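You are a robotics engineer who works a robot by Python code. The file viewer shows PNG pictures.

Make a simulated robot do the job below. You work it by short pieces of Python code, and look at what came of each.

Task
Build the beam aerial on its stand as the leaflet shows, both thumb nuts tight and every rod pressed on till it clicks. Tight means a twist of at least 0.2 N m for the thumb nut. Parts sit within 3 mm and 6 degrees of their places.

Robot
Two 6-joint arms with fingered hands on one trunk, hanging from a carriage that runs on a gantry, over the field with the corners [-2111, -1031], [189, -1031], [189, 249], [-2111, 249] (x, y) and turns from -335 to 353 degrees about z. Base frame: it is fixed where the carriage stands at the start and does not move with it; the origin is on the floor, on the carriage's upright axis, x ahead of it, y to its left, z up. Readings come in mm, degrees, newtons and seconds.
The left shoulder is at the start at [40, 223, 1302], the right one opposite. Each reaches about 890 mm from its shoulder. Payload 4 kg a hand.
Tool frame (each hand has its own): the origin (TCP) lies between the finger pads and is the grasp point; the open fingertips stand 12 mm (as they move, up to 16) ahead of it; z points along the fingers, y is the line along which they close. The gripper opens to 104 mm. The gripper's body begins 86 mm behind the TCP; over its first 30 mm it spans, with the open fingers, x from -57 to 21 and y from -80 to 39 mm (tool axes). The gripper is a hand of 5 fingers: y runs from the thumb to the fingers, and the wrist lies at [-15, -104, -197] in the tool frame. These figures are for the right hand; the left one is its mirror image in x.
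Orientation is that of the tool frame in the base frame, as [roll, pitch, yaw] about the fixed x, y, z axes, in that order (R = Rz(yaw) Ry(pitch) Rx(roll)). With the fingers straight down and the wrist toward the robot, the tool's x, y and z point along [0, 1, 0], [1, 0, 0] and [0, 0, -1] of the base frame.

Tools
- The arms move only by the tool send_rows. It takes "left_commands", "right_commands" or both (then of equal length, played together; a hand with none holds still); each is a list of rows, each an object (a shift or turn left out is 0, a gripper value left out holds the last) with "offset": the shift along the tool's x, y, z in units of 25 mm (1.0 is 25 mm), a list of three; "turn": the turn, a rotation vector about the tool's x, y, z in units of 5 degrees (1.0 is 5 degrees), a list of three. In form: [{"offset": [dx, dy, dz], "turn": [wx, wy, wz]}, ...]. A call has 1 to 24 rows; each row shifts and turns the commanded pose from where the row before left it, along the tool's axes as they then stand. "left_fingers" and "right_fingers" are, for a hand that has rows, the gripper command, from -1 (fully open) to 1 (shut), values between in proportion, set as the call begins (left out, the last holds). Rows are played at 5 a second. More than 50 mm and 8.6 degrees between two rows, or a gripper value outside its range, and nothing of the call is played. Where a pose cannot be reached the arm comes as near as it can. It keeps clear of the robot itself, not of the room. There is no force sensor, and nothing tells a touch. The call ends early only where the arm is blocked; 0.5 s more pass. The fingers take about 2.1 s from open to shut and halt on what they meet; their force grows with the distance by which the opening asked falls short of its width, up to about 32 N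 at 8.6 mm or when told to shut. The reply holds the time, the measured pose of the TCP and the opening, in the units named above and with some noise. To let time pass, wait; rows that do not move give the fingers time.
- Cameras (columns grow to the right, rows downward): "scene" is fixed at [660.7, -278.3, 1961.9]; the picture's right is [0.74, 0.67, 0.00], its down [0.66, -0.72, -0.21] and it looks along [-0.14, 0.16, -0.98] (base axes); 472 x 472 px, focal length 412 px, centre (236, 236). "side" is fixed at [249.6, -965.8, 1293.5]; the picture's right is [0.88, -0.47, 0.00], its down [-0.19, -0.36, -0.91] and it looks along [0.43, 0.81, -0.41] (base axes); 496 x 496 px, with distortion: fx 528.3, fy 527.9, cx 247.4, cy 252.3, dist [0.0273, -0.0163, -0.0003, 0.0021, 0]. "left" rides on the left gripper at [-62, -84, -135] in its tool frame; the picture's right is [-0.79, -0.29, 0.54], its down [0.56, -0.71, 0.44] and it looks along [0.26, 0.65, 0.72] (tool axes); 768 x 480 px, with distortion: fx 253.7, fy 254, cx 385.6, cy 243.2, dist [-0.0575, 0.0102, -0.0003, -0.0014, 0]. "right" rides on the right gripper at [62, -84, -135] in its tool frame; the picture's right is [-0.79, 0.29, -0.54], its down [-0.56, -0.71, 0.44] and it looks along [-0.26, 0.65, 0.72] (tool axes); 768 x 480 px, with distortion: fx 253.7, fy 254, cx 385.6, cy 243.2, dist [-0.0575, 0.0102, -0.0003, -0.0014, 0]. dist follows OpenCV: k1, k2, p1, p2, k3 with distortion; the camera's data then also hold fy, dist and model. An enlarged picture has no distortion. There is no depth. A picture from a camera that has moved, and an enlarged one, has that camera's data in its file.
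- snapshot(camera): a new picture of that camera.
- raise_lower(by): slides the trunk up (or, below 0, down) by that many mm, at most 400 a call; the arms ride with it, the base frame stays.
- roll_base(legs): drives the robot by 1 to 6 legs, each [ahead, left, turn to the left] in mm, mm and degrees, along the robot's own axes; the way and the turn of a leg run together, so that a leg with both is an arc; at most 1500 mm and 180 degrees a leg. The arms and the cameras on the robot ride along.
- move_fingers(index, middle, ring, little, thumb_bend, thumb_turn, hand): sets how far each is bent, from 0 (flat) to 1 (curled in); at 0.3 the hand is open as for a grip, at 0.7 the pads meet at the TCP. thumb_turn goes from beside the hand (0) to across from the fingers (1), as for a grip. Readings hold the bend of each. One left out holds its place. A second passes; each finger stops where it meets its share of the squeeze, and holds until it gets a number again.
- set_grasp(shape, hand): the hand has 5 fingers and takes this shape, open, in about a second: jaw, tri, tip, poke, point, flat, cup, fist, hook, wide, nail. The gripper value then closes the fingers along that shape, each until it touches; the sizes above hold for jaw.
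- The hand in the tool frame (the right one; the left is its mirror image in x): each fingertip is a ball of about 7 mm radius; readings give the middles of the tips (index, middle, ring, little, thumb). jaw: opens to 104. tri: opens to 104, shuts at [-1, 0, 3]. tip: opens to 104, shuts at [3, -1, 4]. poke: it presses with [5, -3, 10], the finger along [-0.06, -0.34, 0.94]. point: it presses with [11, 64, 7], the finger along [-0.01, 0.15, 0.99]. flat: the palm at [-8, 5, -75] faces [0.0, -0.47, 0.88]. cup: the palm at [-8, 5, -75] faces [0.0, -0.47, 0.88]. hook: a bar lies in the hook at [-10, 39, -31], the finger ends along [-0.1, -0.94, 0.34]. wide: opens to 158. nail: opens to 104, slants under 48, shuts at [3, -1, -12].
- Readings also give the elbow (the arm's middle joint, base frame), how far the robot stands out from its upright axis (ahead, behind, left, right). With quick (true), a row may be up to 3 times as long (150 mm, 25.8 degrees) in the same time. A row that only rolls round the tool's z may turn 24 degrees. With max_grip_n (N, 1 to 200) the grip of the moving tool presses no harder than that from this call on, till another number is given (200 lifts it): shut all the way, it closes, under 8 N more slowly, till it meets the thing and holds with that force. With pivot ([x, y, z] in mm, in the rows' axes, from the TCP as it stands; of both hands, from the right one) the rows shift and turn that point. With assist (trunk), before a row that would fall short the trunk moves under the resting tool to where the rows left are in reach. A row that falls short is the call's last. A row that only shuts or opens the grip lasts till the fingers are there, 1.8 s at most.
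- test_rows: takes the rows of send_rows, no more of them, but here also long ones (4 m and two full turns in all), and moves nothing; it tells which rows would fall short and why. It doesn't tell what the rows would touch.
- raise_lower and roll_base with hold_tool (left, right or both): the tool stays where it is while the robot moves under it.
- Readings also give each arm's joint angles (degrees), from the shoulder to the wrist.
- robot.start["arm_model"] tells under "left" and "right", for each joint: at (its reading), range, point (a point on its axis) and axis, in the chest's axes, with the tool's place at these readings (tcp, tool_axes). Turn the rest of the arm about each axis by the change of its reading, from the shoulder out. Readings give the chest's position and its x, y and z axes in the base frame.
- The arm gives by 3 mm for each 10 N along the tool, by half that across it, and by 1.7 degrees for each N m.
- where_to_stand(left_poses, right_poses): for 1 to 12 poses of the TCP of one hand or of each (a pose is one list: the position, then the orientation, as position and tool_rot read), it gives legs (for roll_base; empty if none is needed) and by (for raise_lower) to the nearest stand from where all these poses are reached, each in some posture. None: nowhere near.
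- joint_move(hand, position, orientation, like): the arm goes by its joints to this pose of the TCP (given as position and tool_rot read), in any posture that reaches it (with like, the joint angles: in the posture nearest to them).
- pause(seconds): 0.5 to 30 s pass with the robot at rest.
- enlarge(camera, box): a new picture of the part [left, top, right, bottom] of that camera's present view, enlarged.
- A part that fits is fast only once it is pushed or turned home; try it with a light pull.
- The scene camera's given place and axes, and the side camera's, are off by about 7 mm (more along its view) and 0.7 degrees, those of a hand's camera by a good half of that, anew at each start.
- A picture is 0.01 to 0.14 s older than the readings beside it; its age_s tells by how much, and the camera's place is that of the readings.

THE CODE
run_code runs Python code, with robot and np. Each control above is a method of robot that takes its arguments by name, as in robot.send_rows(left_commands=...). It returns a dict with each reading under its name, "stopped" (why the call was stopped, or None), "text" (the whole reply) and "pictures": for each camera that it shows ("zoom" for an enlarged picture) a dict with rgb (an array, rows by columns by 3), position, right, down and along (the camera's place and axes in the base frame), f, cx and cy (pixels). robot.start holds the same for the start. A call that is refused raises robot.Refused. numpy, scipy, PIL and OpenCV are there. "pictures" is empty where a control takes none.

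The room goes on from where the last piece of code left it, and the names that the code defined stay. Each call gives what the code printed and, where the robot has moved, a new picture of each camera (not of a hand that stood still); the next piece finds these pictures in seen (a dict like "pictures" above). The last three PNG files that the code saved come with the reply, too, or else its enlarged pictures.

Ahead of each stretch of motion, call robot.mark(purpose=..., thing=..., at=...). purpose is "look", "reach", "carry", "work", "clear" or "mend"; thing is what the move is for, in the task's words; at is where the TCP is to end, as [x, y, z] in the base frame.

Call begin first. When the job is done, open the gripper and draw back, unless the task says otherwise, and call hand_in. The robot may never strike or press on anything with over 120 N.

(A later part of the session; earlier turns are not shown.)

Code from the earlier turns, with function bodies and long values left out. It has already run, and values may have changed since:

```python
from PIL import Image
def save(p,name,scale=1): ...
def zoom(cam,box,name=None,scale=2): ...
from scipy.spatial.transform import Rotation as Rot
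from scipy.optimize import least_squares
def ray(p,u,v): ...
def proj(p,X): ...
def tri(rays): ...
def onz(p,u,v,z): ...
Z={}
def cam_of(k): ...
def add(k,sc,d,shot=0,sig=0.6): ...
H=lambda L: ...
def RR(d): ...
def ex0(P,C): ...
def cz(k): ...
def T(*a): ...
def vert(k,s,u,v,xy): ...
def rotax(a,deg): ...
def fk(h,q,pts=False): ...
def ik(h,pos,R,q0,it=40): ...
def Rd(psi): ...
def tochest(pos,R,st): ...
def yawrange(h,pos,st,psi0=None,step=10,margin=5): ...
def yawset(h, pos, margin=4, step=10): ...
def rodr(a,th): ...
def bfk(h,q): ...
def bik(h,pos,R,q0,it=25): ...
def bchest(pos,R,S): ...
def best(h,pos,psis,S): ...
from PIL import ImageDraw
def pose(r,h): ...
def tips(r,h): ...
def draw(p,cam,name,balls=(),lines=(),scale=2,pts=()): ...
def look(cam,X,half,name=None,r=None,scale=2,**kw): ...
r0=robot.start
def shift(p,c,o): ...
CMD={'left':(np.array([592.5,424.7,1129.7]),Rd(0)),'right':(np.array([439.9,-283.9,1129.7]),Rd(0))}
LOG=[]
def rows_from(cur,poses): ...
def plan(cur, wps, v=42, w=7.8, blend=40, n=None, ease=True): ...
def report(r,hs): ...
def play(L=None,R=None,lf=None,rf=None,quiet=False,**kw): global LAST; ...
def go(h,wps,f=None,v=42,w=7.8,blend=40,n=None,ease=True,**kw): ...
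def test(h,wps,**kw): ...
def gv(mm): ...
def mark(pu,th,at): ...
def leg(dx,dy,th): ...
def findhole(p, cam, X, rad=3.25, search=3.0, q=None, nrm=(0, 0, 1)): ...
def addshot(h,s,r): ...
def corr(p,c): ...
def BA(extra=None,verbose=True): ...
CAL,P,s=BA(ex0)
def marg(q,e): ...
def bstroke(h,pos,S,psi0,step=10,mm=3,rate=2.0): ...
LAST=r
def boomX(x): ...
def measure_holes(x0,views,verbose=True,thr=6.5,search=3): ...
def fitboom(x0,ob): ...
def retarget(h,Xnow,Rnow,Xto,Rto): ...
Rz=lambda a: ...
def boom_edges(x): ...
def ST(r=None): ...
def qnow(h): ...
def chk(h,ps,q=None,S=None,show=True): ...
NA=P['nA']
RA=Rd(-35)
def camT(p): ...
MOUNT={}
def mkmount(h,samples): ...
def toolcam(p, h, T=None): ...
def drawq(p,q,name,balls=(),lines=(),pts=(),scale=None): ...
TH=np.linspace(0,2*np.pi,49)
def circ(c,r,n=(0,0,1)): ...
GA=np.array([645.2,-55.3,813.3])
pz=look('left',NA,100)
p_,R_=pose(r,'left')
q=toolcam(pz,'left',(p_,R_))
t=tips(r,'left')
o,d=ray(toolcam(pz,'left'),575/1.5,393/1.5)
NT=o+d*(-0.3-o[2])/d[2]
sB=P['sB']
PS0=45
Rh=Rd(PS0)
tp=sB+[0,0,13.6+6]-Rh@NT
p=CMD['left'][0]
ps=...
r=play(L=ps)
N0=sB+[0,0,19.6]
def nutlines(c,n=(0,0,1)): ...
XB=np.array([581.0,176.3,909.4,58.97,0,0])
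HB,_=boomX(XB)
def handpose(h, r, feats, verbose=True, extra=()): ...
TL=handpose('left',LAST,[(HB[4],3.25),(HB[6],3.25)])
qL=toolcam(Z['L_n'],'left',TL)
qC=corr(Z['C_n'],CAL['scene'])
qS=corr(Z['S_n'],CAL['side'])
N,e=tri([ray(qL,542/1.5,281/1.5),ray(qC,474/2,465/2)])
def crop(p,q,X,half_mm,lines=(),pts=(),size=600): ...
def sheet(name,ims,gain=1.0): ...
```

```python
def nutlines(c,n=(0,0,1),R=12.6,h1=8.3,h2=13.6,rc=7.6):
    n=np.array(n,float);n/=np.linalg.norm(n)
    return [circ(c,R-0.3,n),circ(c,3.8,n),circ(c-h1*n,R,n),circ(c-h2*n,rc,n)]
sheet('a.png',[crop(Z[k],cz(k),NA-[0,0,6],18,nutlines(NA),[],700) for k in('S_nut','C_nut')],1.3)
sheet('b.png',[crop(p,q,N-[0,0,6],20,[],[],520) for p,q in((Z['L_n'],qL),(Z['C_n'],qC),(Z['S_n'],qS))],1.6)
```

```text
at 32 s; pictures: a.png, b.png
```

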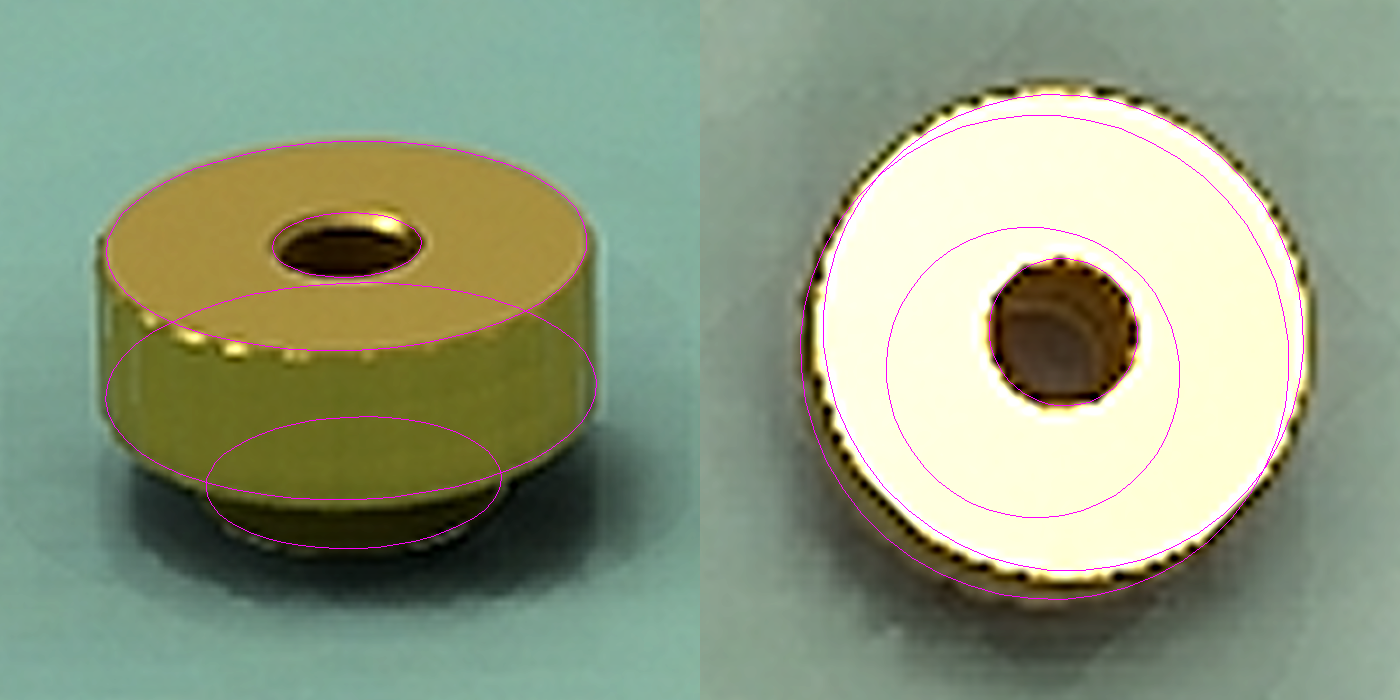

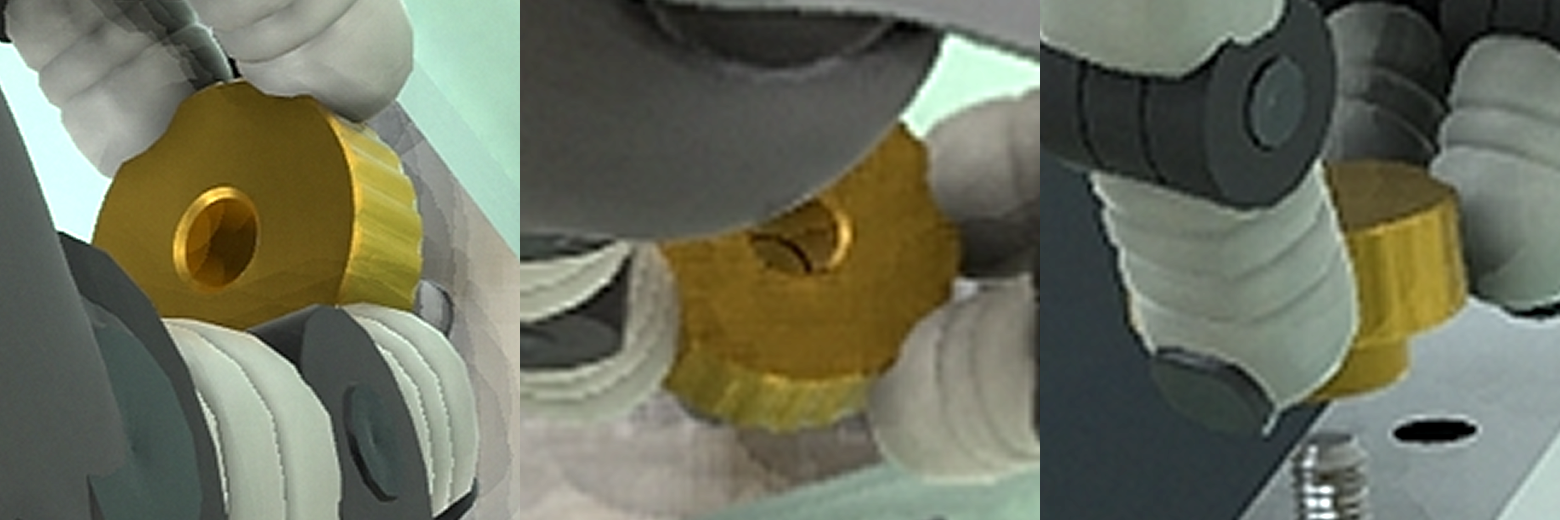

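```python
def nutlines(c,n=(0,0,1)):
    n=np.array(n,float);n/=np.linalg.norm(n)
    return [circ(c,12.65,n),circ(c,3.85,n),circ(c-8.8*n,12.85,n),circ(c-13.8*n,7.8,n)]
def uncrop(q,X,half_mm,pts,size=520,off=0):
    u,v=proj(q,X);h=half_mm*q['f']/((np.array(X)-q['position'])@q['along']);s=size/(2*h)
    return (np.array(pts,float)-[off,0])/s+[u-h,v-h]
def d2poly(pts,poly):
    a=poly[:-1];b=poly[1:];ab=b-a;t=np.clip(((pts[:,None]-a)*ab).sum(-1)/(ab*ab).sum(-1),0,1)
    D=pts[:,None]-(a+t[...,None]*ab);d=np.linalg.norm(D,axis=-1);i=d.argmin(1);k=np.arange(len(pts))
    return d[k,i]*np.sign(ab[i,0]*D[k,i,1]-ab[i,1]*D[k,i,0])
def fitnut(N0,E,TL):
    # E: list of (picture, cam, circle index, points); hand cam may shift a little
    def f(x):
        L=nutlines(x[:3],[x[3],x[4],1]);res=[]
        for p,cam,i,pts in E:
            q=toolcam(p,cam,(TL[0]+x[5:8],TL[1])) if cam in('left','right') else corr(p,CAL[cam])
            res+=list(d2poly(pts,proj(q,L[i]))*np.linalg.norm(x[:3]-q['position'])/q['f']/0.15)
        return np.r_[res,x[5:8]/0.4]
    s=least_squares(f,np.r_[N0,0,0,0,0,0],loss='soft_l1',f_scale=1.5,x_scale=[1,1,1,.05,.05,1,1,1])
    n=np.r_[s.x[3:5],1];n/=np.linalg.norm(n);print('nut',s.x[:3],'tilt',np.degrees(s.x[3:5]),'hand',s.x[5:8],'rms',np.sqrt(np.mean(s.fun[:-3]**2))*0.15)
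    return s.x[:3],n,(TL[0]+s.x[5:8],TL[1])
Xc=N-[0,0,6];E=[]
for p,cam,q,off,D in[(Z['L_n'],'left',qL,0,{0:[(93,240),(105,200),(122,165),(215,84),(245,80),(322,108),(342,145),(352,190),(352,240),(344,280),(335,303)],1:[(174,250),(185,205),(222,187),(250,197),(259,225),(245,270),(208,293),(182,280)],2:[(408,180),(420,225),(421,265),(414,305)]}),
 (Z['C_n'],'scene',qC,520,{0:[(680,345),(720,366),(770,378),(820,378),(860,370),(960,250),(955,285)],1:[(752,245),(770,268),(800,277),(835,266),(853,235),(845,207)],2:[(667,385),(700,410),(745,425),(790,429),(840,417)]}),
 (Z['S_n'],'side',qS,1040,{0:[(1330,163),(1380,160),(1420,167),(1450,190),(1430,208),(1390,221),(1348,228)],2:[(1360,345),(1410,336),(1450,318),(1466,300)],3:[(1315,400),(1350,396),(1390,382),(1408,365)]})]:
    for i,pts in D.items():E.append((p,cam,i,uncrop(q,Xc,20,pts,off=off)))
N1,n1,TL1=fitnut(N,E,TL)
print('bottom - stud',N1-14*n1-sB,'in tool',TL1[1].T@(N1-TL1[0]),TL1[1].T@n1)
qL1=toolcam(Z['L_n'],'left',TL1)
sheet('a.png',[crop(p,q,N-[0,0,8],22,nutlines(N1,n1),[sB],520) for p,q in((Z['L_n'],qL1),(Z['C_n'],qC),(Z['S_n'],qS))],1.5)
```

```text
nut [596.91 206.32 938.5 ] tilt [-0.74  3.01] hand [-0.39 -0.15 -0.18] rms 0.26048716625052765
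bottom - stud [-1.3   0.11  5.02] in tool [ 6.85 -0.93  0.29] [ 0.04  0.03 -1.  ]
at 32 s; pictures: a.png
```

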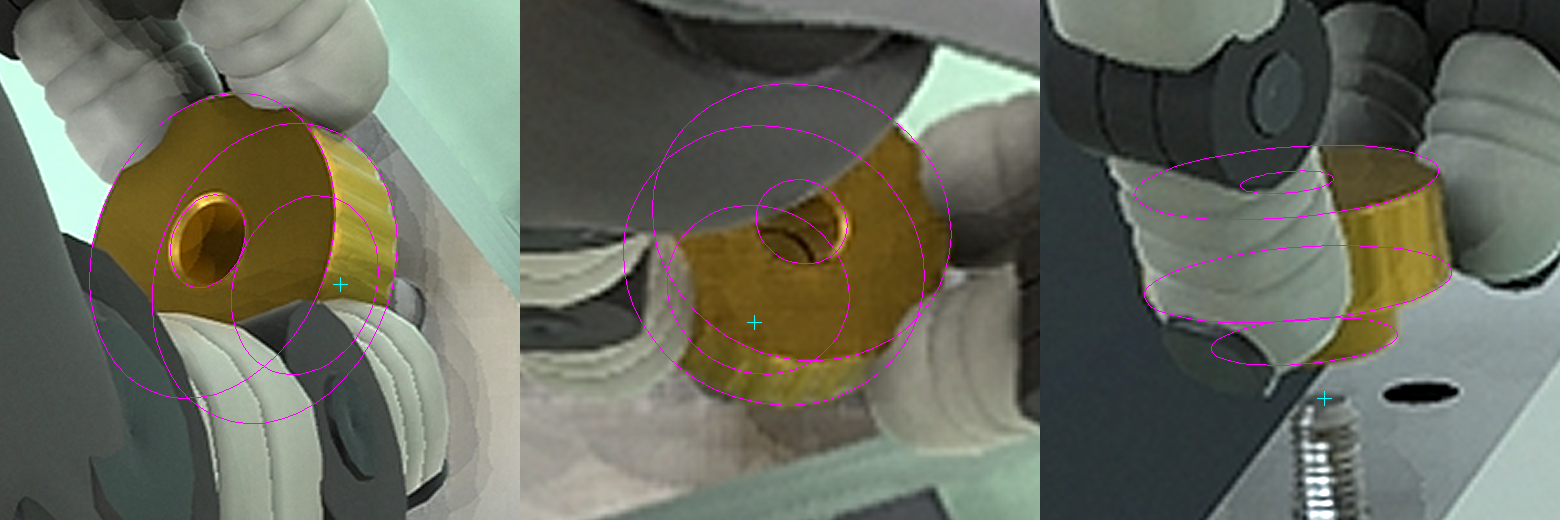

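```python
def align(n):
    a=np.cross(n,[0,0,1]);s=np.linalg.norm(a);return np.eye(3) if s<1e-9 else rotax(a,np.degrees(np.arcsin(s)))
NTt=TL1[1].T@(N1-TL1[0]);nt=TL1[1].T@n1
D=align(n1)
# work in commanded space: the nut's top as the commanded pose would carry it
p,R=CMD['left'];Nc=p+R@NTt;shiftv=(sB+[0,0,14])-N1
Rn=D@R
w1=(Nc+shiftv+[0,0,1.5]-Rn@NTt,Rn);w2=(Nc+shiftv+[0,0,-1.8]-Rn@NTt,Rn)
r=play(L=plan(CMD['left'],[w1],n=2)+plan(w1,[w2],n=2));print(r['left_fingertips'])
def nutviews(Nw,name='a.png',nrm=(0,0,1),TL=None,feats=None,lines=True,half=22):
    TL=TL or handpose('left',LAST,feats or [(HB[4],3.25),(HB[6],3.25),(HB[2],3.25)],verbose=True)
    V=[]
    for cam,hf in(('left',70),('scene',39),('side',42)):
        p=look(cam,Nw-[0,0,6],hf);V.append((p,toolcam(p,'left',TL) if cam=='left' else corr(p,CAL[cam])))
    sheet(name,[crop(p,q,Nw-[0,0,6],half,nutlines(Nw,nrm) if lines else [],[],520) for p,q in V],1.5)
    return V,TL
V,TL=nutviews(sB+[0,0,12.5],feats=[(HB[4],3.25)])
```

```text
left pos [604.  203.5 931.3] err [ 0.3  -0.12 -0.41] rerr [-0.11 -0.24 -0.04] gap 16.1 q [-19.  15. 108. -22. -74.  67.]
stopped None t 33.6 chest [180.3, -150.2, 1449.2]
[[-6.6, 10.6, 3.8], [9.6, 14.8, 4.0], [26.9, -5.1, -64.8], [42.8, -6.9, -69.4], [-0.1, -17.6, 3.3]]
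  feat [581.  176.3 909.4] [-18.27  -5.  ] 8.6
hand [604.2  201.81 930.6 ] corr [-0.   -0.01  0.01  0.2  -1.69 -0.7 ] n 1 res 0.03
at 34 s; pictures: scene, left, side, a.png
```

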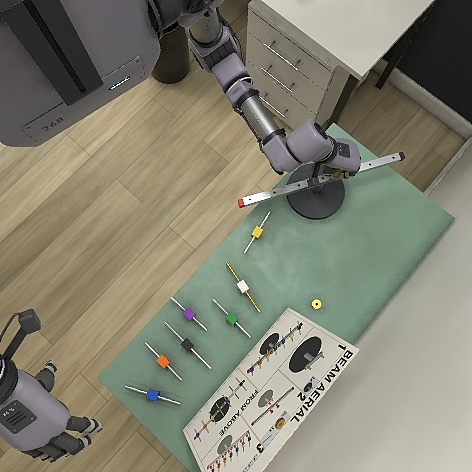

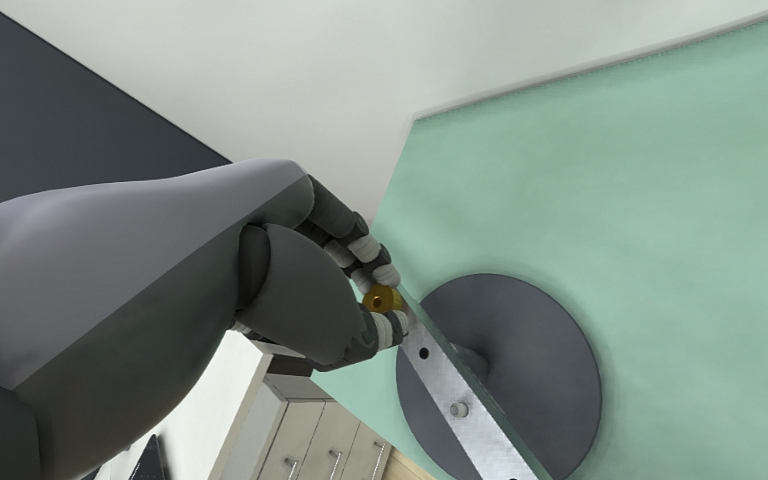

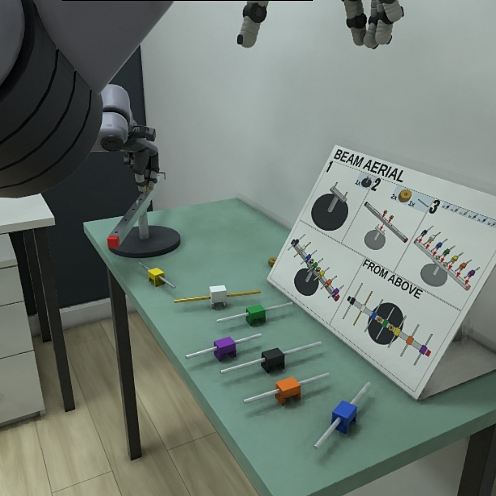

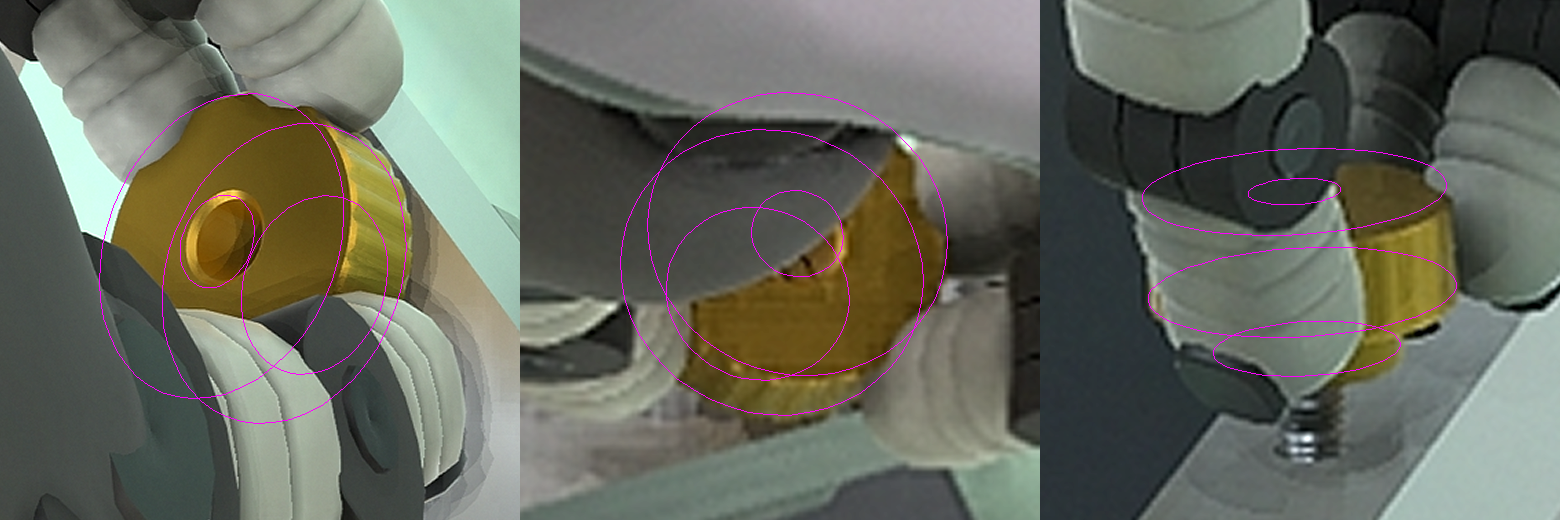

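```python
def screw(cur,NT,deg,dz,n):
    p,R=cur;c=p+R@NT;out=[]
    w=np.ones(n);w[0]=0.6;w[-1]=0.6;s=np.cumsum(w)/w.sum()
    for a in s:
        Rn=Rz(deg*a)@R;out.append((c+[0,0,dz*a]-Rn@NT,Rn))
    return out
p,R=CMD['left'];w0=(p+[0,0,-1.0],R)
ps=[w0]+screw(w0,NTt,-170,-0.6,22);chk('left',ps)
mark('work','thumb nut',ps[-1][0])
r=play(L=ps);print(r['left_fingertips'])
V,TL=nutviews(sB+[0,0,11],feats=[(HB[4],3.25),(HB[2],3.25),(HB[1],3.25),(HB[6],3.25)])
```

```text
left 23 rows; max err 0.0 min margin [31. 38. 31. 73. 13. 59.] min|J6| 31.0 max step 15.0 end [   0.   42.   87.   79. -102. -113.]
left pos [591.5 210.1 928. ] err [-0.54 -0.89 -2.11] rerr [0.03 0.03 0.06] gap 17.2 q [   0.   42.   86.   79. -102. -113.]
stopped None t 38.6 chest [180.3, -150.3, 1449.2]
[[-6.1, 10.1, 3.5], [9.6, 15.8, 2.8], [26.9, -5.1, -64.8], [42.8, -6.9, -69.4], [-0.1, -17.6, 3.3]]
  feat [581.  176.3 909.4] [18.56  9.76] 2.3
  feat [616.1  234.65 909.4 ] [9.35 3.66] 11.4
  feat [545.9  117.95 909.4 ] [17.75 12.74] 2.1
hand [591.66 209.26 928.46] corr [-0.   -0.01 -0.01  0.16 -0.84  0.46] n 1 res 0.02
at 39 s; pictures: scene, left, side, a.png
```

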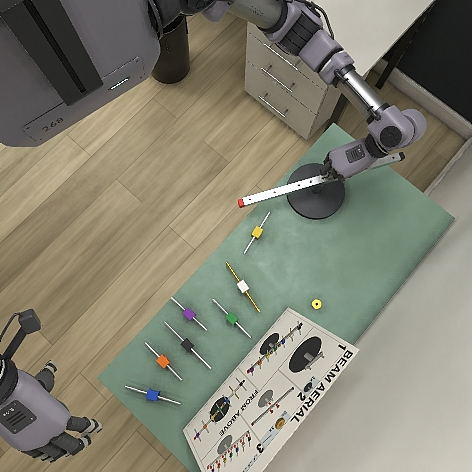

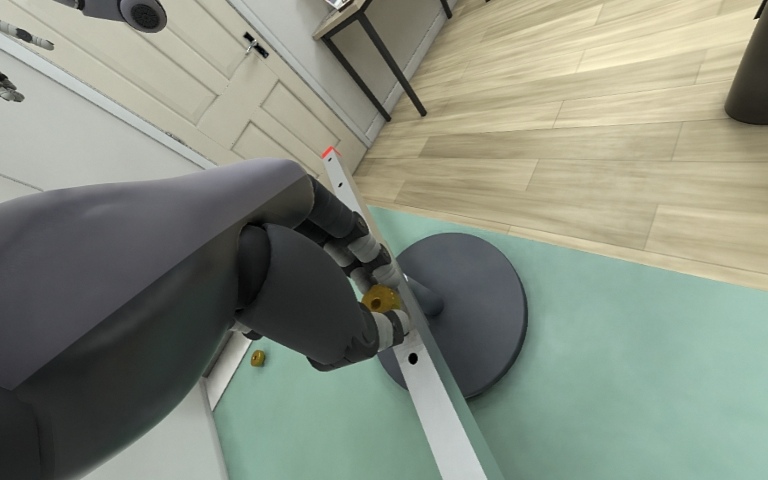

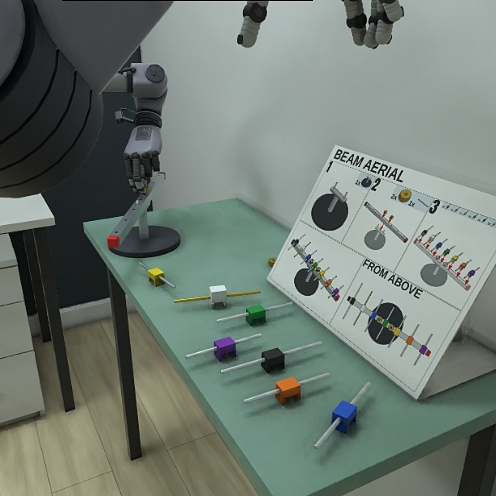

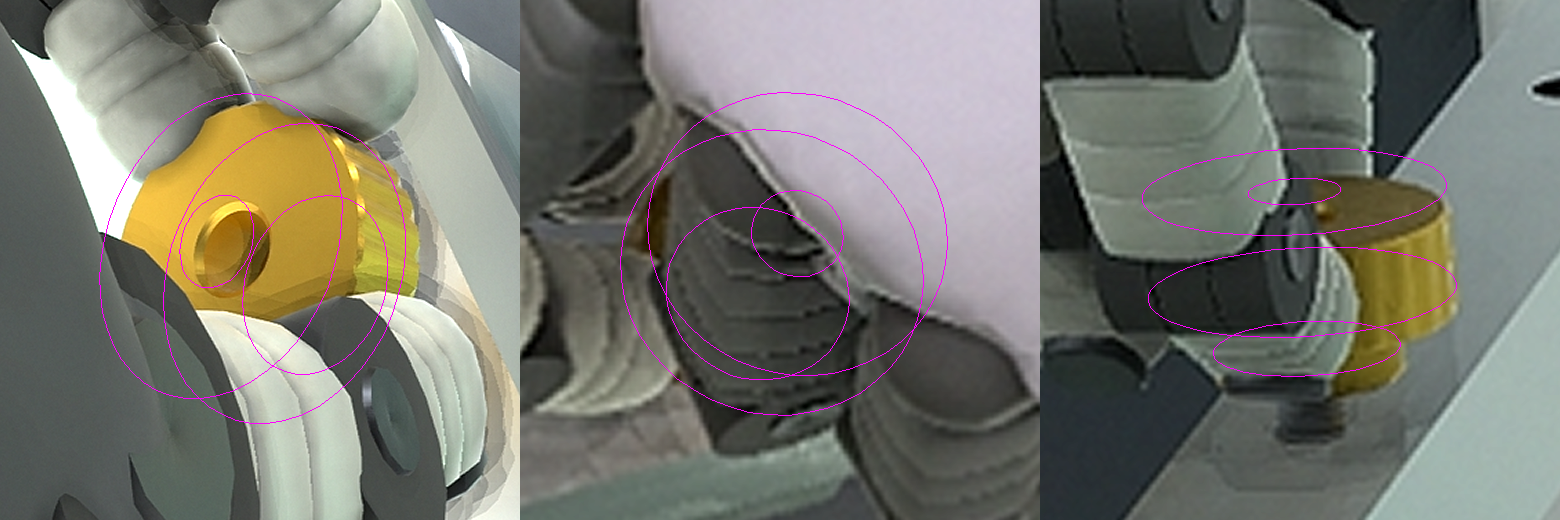

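```python
def roll(h,deg,n,pivot=None,f=None,pre=None,quiet=False,**kw):
    # pure turns about the tool's z (deg: about the base z, hand pointing down)
    global LAST
    w=np.ones(n);w[0]=0.6;w[-1]=0.6;a=-deg*w/w.sum()
    rows=[]
    if pre: rows=rows_from(CMD[h],pre);CMD[h]=pre[-1]
    rows+=[{'turn':[0,0,float(x/5)]} for x in a]
    A={h+'_commands':rows};A.update(kw)
    if f is not None:A[h+'_fingers']=f
    if pivot is not None:A['pivot']=[float(x) for x in pivot]
    r=robot.send_rows(**A);LAST=r;LOG.append({k:v for k,v in r.items() if k!='pictures'})
    p,R=CMD[h];pv=np.zeros(3) if pivot is None else np.array(pivot,float);Rn=R@Rz(-deg);CMD[h]=(p+R@pv-Rn@pv,Rn)
    if r['stopped']: print('STOPPED',r['stopped'])
    if not quiet: report(r,[h])
    return r
GC=np.array([1.5,-1.0,0])
def overnut(s,psi,z,bias=(0.2,1.0,0)): return (np.r_[s[:2],z]+bias-Rd(psi)@GC,Rd(psi))
tgt=overnut(sB,105,929)
pre=[CMD['left'],(tgt[0],Rd(-125))]
chk('left',[(tgt[0],Rd(a)) for a in range(-125,106,10)])
mark('work','thumb nut',tgt[0])
r=roll('left',100,7,f=gv(40),pre=pre)
V,TL=nutviews(sB+[0,0,9],feats=[(HB[4],3.25),(HB[6],3.25)])
```

```text
left 24 rows; max err 0.0 min margin [32. 33. 32. 76.  7. 60.] min|J6| 34.0 max step 17.0 end [  -2.   10.   94.  -24. -108.  112.]
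left pos [598.8 206.5 928.4] err [-0.98 -1.33 -0.6 ] rerr [-0.49 -0.1   0.3 ] gap 40.4 q [-34.  48. 111.  37. -34.   6.]
stopped None t 41.9 chest [180.4, -150.0, 1449.2]
  feat [581.  176.3 909.4] [0.8 7.8] 13.2
  feat [545.9  117.95 909.4 ] [7.14 4.96] 13.8
hand [599.79 205.85 927.69] corr [ 0.02 -0.02  0.01  0.99 -0.65 -0.71] n 2 res 0.05
at 42 s; pictures: scene, left, side, a.png
```

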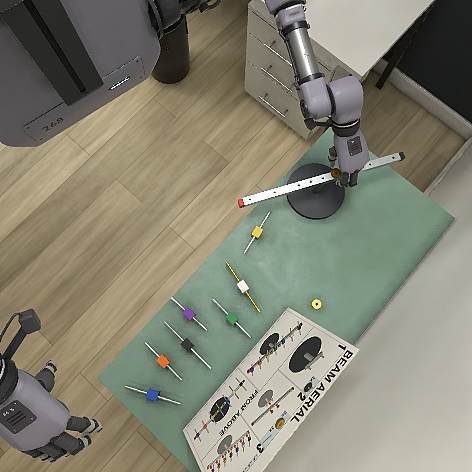

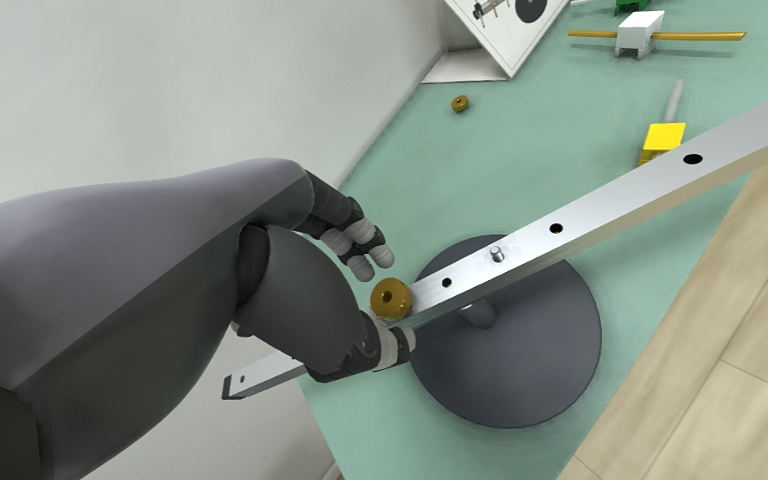

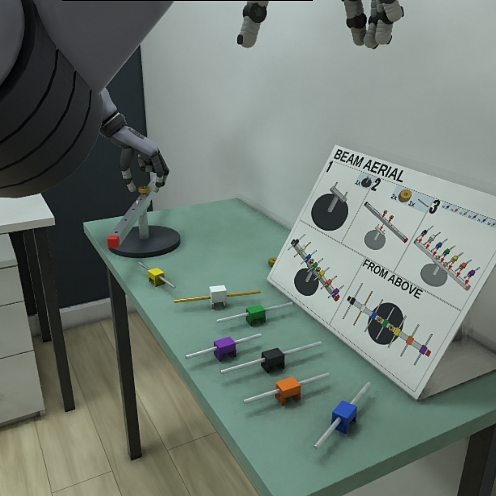

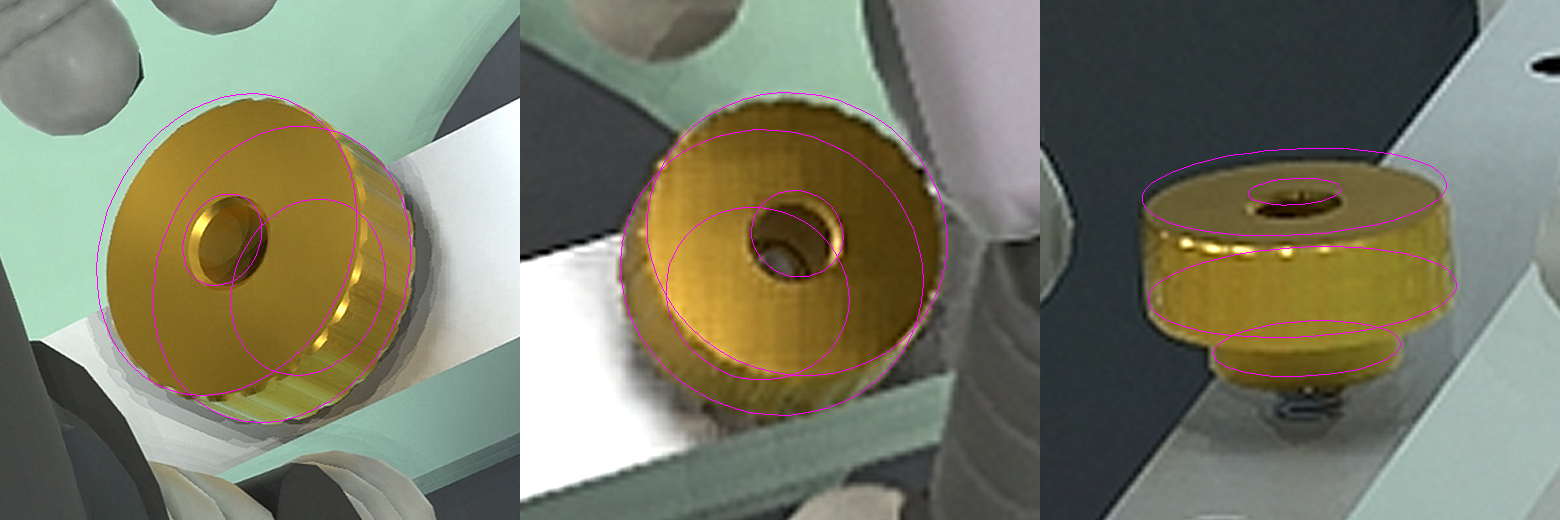

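```python
BIAS=np.array([0,1.8,0])
def back(s,z,psi_from,psi_to,f=gv(40)):
    tgt=overnut(s,psi_to,z,BIAS)
    pre=[(tgt[0],Rd(psi_from))]
    if f is not None: pre=[CMD['left']]+pre
    return roll('left',psi_to-psi_from,int(np.ceil((psi_to-psi_from)/18+0.8)),f=f,pre=pre,quiet=True)
def stroke(deg,grip=12,dz=-0.6,rate=13,quiet=False):
    p,R=CMD['left']
    r=play(L=[CMD['left']],lf=1.0,max_grip_n=grip,quiet=True)
    return roll('left',-deg,int(np.ceil(deg/rate+0.8)),pivot=GC,pre=[(p+[0,0,dz],R)],quiet=quiet)
back(sB,928.7,-25,105,f=None)
r=stroke(230);print(r['left_fingertips'])
V,TL=nutviews(sB+[0,0,7.5],feats=[(HB[2],3.25)])
```

```text
left pos [596.7 205.5 927.8] err [ 0.11 -1.82 -0.3 ] rerr [-0.17 -0.25 -0.1 ] gap 18.6 q [   2.   40.   86.   74. -104. -111.]
stopped None t 50.3 chest [180.2, -150.3, 1449.2]
[[-7.2, 13.4, 3.1], [10.7, 13.8, 4.1], [26.7, -4.7, -65.6], [43.8, -6.5, -70.8], [1.3, -19.7, 2.0]]
  feat [616.1  234.65 909.4 ] [-5.85  7.61] 10.8
hand [595.81 205.62 927.62] corr [-0.    0.01  0.01 -0.89  0.12 -0.18] n 1 res 0.01
at 50 s; pictures: scene, left, side, a.png
```

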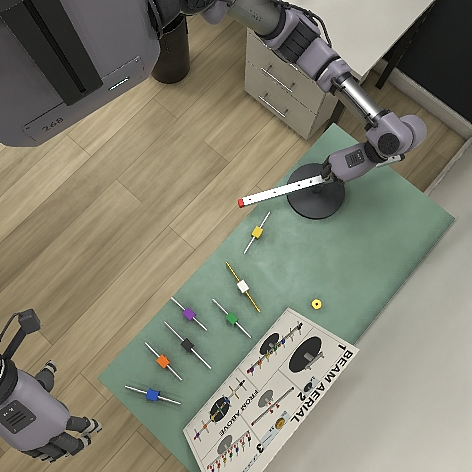

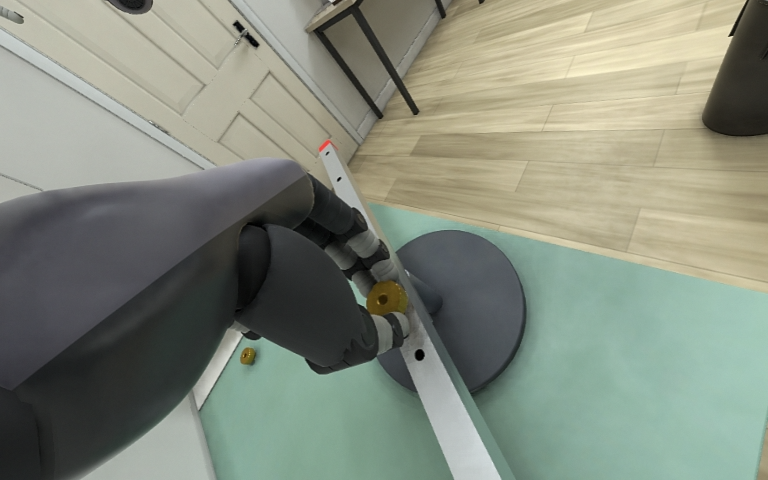

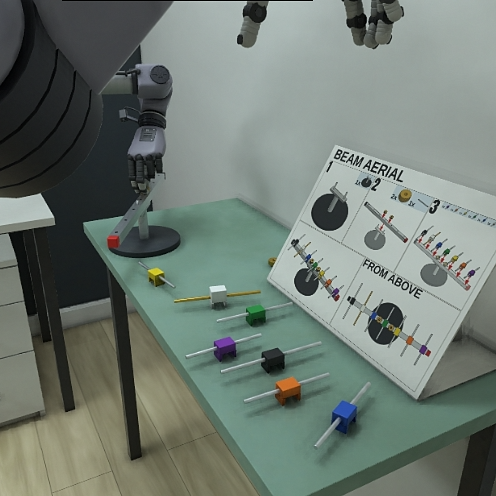

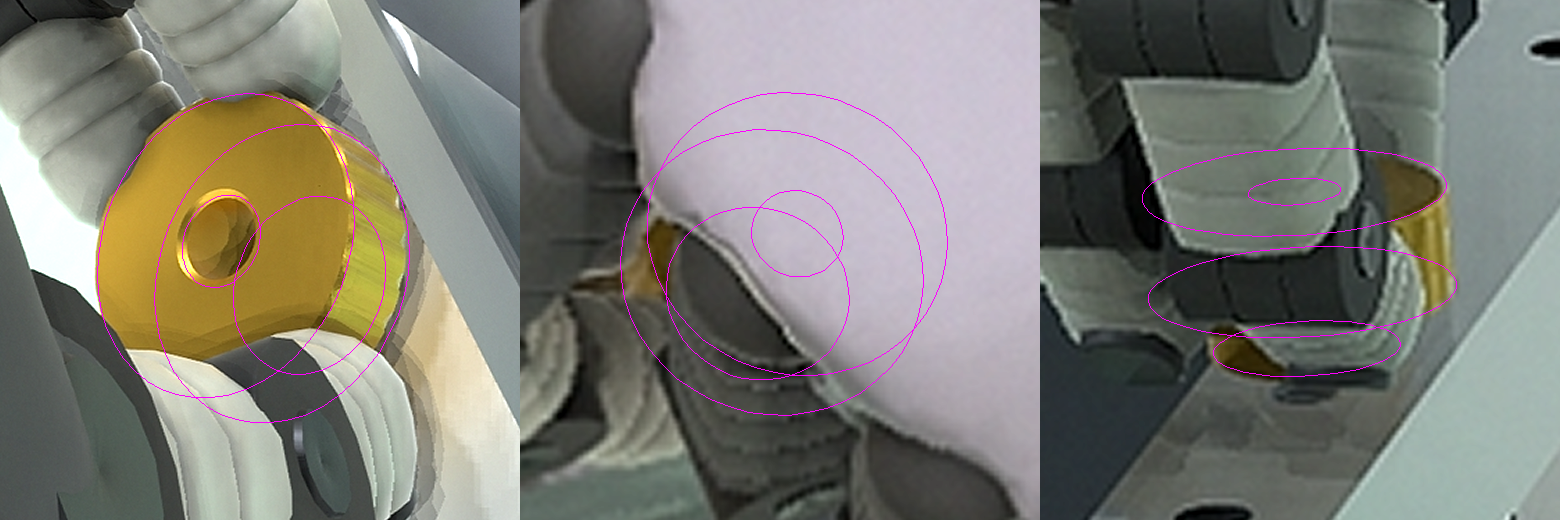

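```python
ztop=926.9;ims=[]
for k in range(4):
    back(sB,ztop+1.2,-125,105)
    r=stroke(230);ztop-=0.64
    if r['stopped']:break
    Nw=np.r_[sB[:2],ztop];p=look('side',Nw,42);ims.append(crop(p,corr(p,CAL['side']),Nw-[0,0,6],20,nutlines(Nw),[],390))
sheet('b.png',ims,1.5)
V,TL=nutviews(np.r_[sB[:2],ztop],feats=[(HB[2],3.25)]);print(ztop)
ob=measure_holes(XB,[('scene',[6,7,8],50),('side',[6,7,8],42)],search=3)
```

```text
left pos [595.8 208.3 926.5] err [-0.79  0.98 -1.  ] rerr [-0.03 -0.22 -0.1 ] gap 19.7 q [   2.   40.   86.   74. -104. -111.]
stopped None t 61.3 chest [180.4, -150.3, 1449.2]
left pos [597.4 208.  925.3] err [ 0.81  0.68 -1.56] rerr [-0.39 -0.21 -0.5 ] gap 18.4 q [   2.   40.   86.   74. -105. -112.]
stopped None t 72.2 chest [180.4, -150.1, 1449.2]
left pos [595.9 207.1 925.8] err [-0.69 -0.22 -0.42] rerr [-0.01 -0.36 -0.5 ] gap 17.1 q [   2.   39.   86.   73. -105. -112.]
stopped None t 83.1 chest [180.5, -150.3, 1449.2]
left pos [596.6 206.6 924.6] err [ 0.01 -0.72 -0.98] rerr [-0.28 -0.05 -0.7 ] gap 16.4 q [   3.   39.   85.   73. -105. -112.]
stopped None t 93.5 chest [180.6, -150.3, 1449.2]
  feat [616.1  234.65 909.4 ] [4.94 7.4 ] 10.5
hand [596.24 205.93 924.85] corr [-0.    0.   -0.   -0.36 -0.67  0.25] n 1 res 0.01
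924.34
scene 6 [-0.1 -0.4] 12.7 [-0.19  0.11 -0.  ]
scene 7 [-0.1 -0.4] 12.0 [-0.17  0.13 -0.  ]
scene 8 [-0.2 -0.5] 11.8 [-0.26  0.14 -0.  ]
side 6 [-0.9  0.4] 7.7 [-0.43 -0.3   0.  ]
side 7 [-0.8  0.5] 8.1 [-0.42 -0.4   0.  ]
side 8 [-0.9  0.8] 8.5 [-0.45 -0.55  0.  ]
at 94 s; pictures: scene, side, b.png, a.png
```

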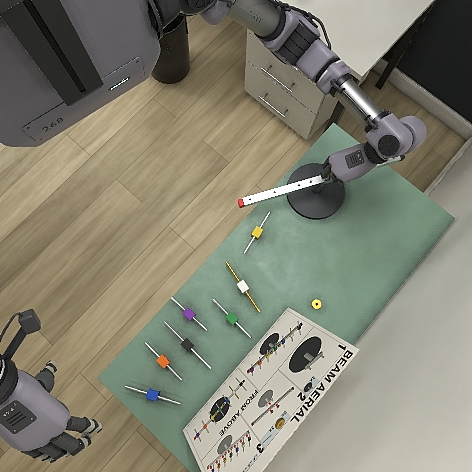

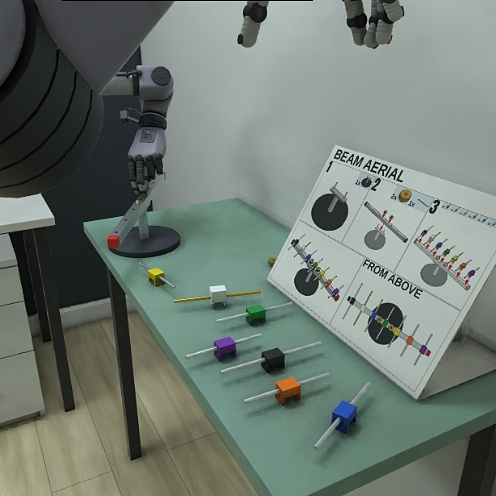

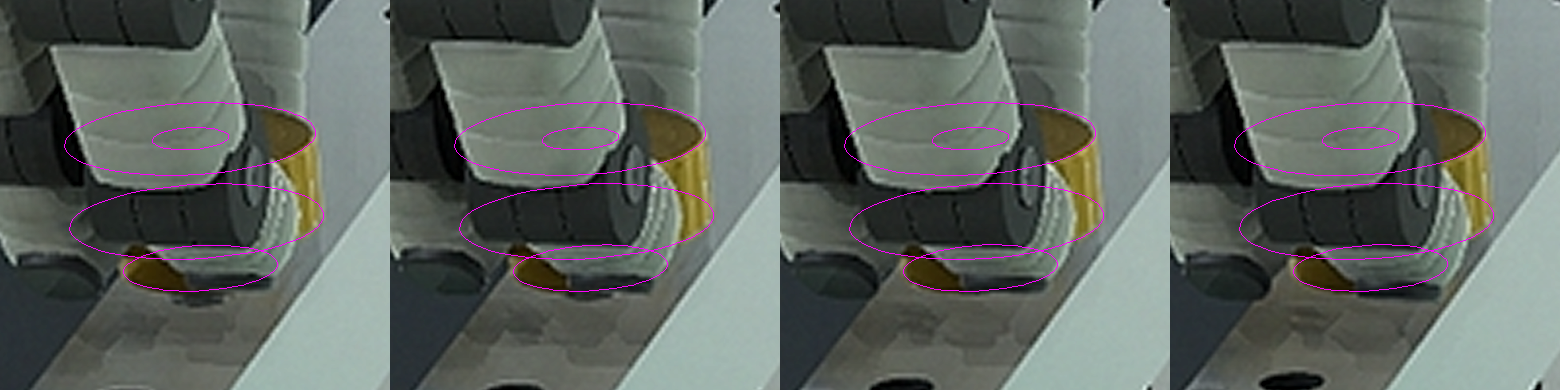

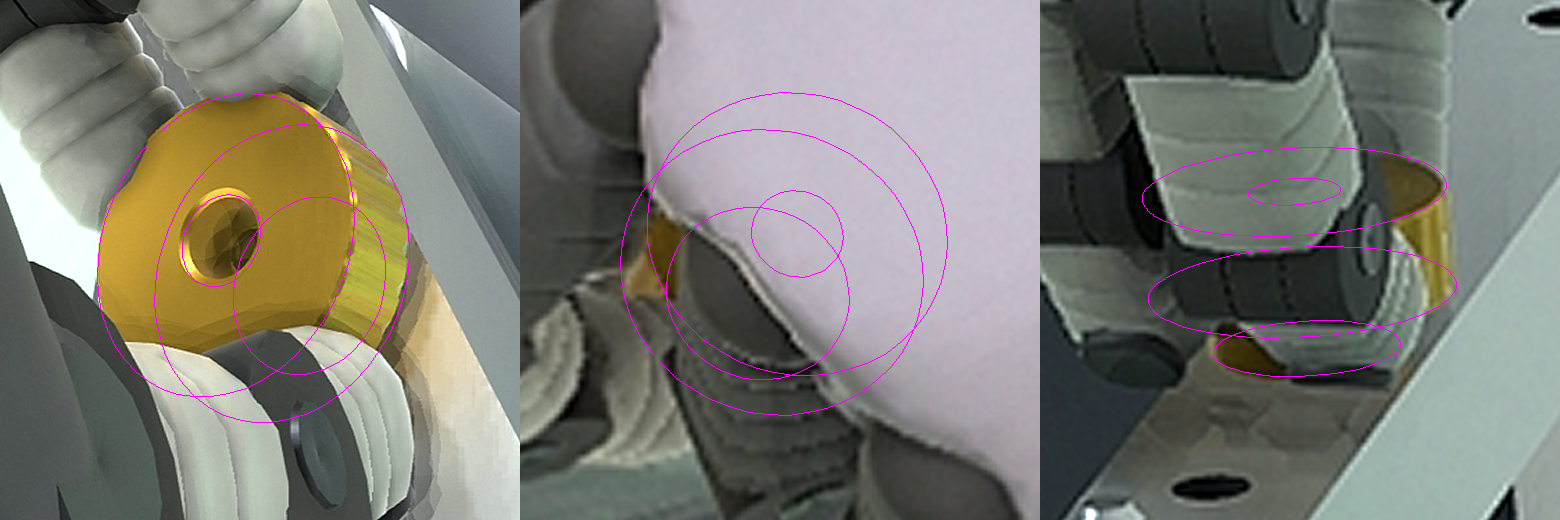

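```python
def boomcheck():
    ob=measure_holes(XB,[('scene',[6,7,8],50)],search=5,verbose=False)
    return [(i,(onz(q,*uv,909.4)-HB[i])[:2].round(2).tolist()) for q,i,uv,c in ob]
def handcrop(half=20,size=520):
    Nt=np.array([2.0,-1.5,0.5]);base=robot.snapshot(camera='left')['pictures']['left'];u,v=proj(toolcam(base,'left'),Nt+[0,0,5])
    p=zoom('left',[int(u-64),int(v-40),int(u+64),int(v+40)]);return crop(p,toolcam(p,'left'),Nt+[0,0,5],half,[],[],size)
back(sB,ztop+1.3,-125,105)
r=play(L=[CMD['left']],lf=1.0,max_grip_n=6,quiet=True);i0=handcrop();print(r['left_fingertips'])
r=roll('left',-230,19,pivot=GC);i1=handcrop();print(r['left_fingertips'],boomcheck());ztop-=0.64
Nw=np.r_[sB[:2],ztop];p=look('side',Nw,42);sheet('a.png',[i0,i1,crop(p,corr(p,CAL['side']),Nw-[0,0,6],22,nutlines(Nw),[],520)],1.4)
```

```text
[[-7.6, 15.2, 3.6], [10.3, 14.6, 4.2], [25.4, -6.1, -59.7], [42.0, -9.7, -65.5], [-0.4, -19.0, 3.0]]
left pos [596.3 206.5 924.4] err [-0.29 -0.82 -1.24] rerr [-0.09 -0.3  -0.5 ] gap 17.5 q [   2.   39.   86.   73. -104. -112.]
stopped None t 104.2 chest [180.5, -150.0, 1449.2]
[[-7.6, 15.2, 3.6], [10.3, 14.2, 3.0], [26.7, -4.5, -65.2], [43.1, -8.3, -69.4], [-0.4, -19.0, 3.0]] [(6, [-0.2, 0.11]), (7, [-0.17, 0.14]), (8, [-0.26, 0.14])]
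at 104 s; pictures: scene, side, a.png
```

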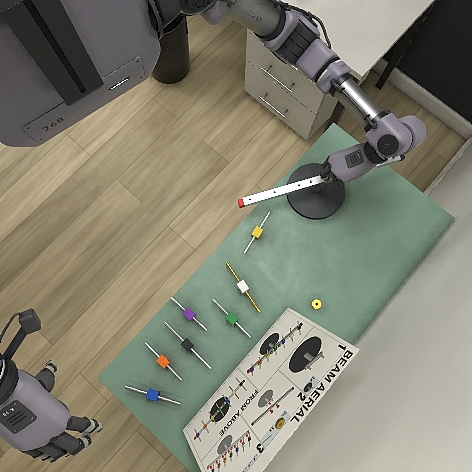

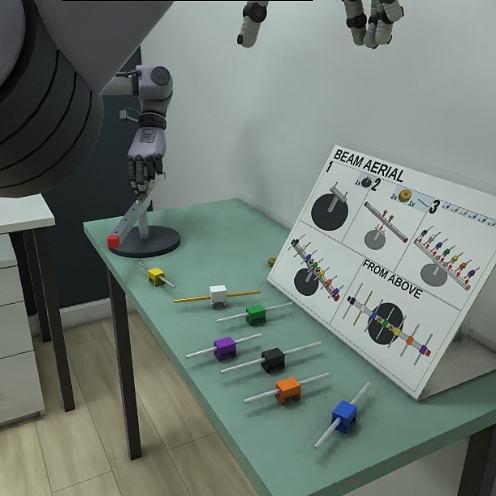

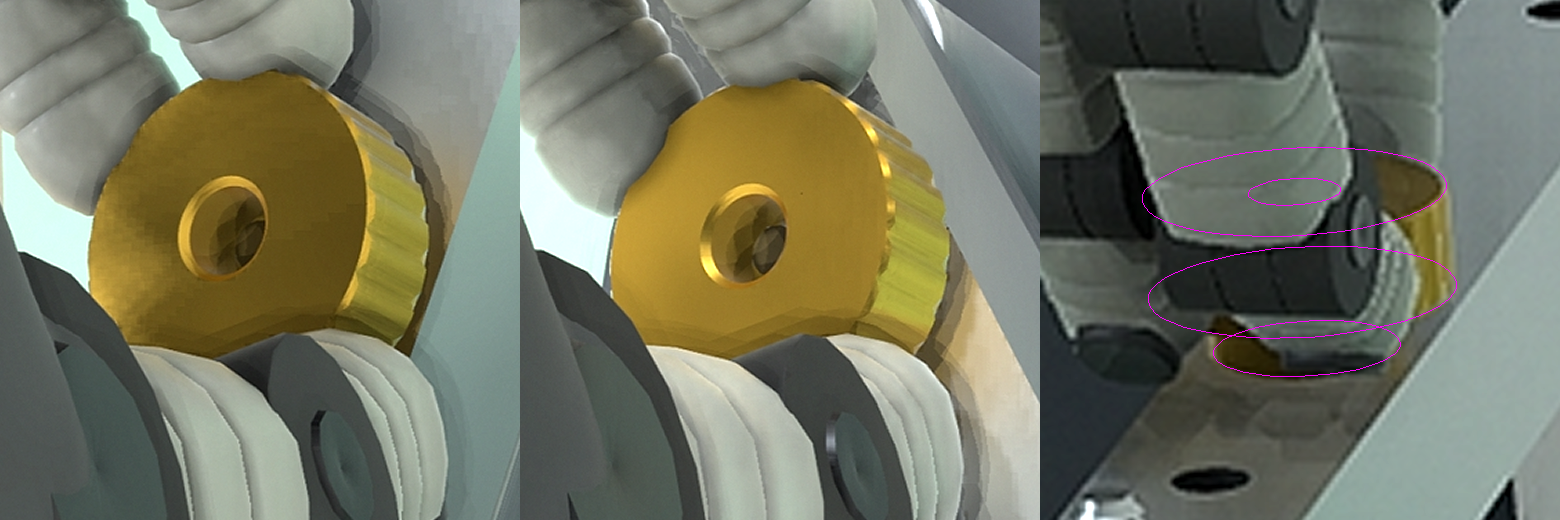

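```python
back(sB,ztop+1.3,-125,105)
r=play(L=[CMD['left']],lf=1.0,max_grip_n=6,quiet=True);ims=[handcrop(size=390)];print(r['left_fingertips'])
for k in range(2):
    r=roll('left',-75,6,pivot=GC);ims.append(handcrop(size=390));print(r['left_fingertips'])
ztop-=0.3
Nw=np.r_[sB[:2],ztop];p=look('side',Nw,42);sheet('a.png',ims+[crop(p,corr(p,CAL['side']),Nw-[0,0,6],22,nutlines(Nw),[],390)],1.4);print(boomcheck())
```

```text
[[-6.6, 14.2, 4.3], [9.8, 13.5, 4.0], [26.2, -6.6, -56.7], [42.4, -10.2, -62.5], [0.3, -20.2, 3.0]]
left pos [599.4 206.1 924. ] err [-0.6  -0.38 -1.  ] rerr [ 0.41 -0.11 -0.7 ] gap 15.9 q [-25.  23. 110. -11. -62.  59.]
stopped None t 112.0 chest [180.5, -149.8, 1449.2]
[[-6.6, 14.2, 4.3], [10.1, 13.4, 4.9], [27.4, -4.3, -64.2], [43.0, -7.2, -71.5], [0.3, -20.2, 3.0]]
left pos [599.8 204.8 923.9] err [ 1.77 -0.71 -1.1 ] rerr [-0.14 -0.28 -0.4 ] gap 15.8 q [-30.  54. 108.  66. -36. -29.]
stopped None t 113.5 chest [180.5, -150.2, 1449.2]
[[-6.6, 14.2, 4.3], [10.1, 13.4, 4.9], [27.4, -4.3, -64.2], [43.0, -7.2, -71.5], [0.3, -20.2, 3.0]]
[(6, [-0.29, 0.15]), (7, [-0.44, 0.25]), (8, [-0.47, 0.25])]
at 114 s; pictures: scene, left, side, a.png
```

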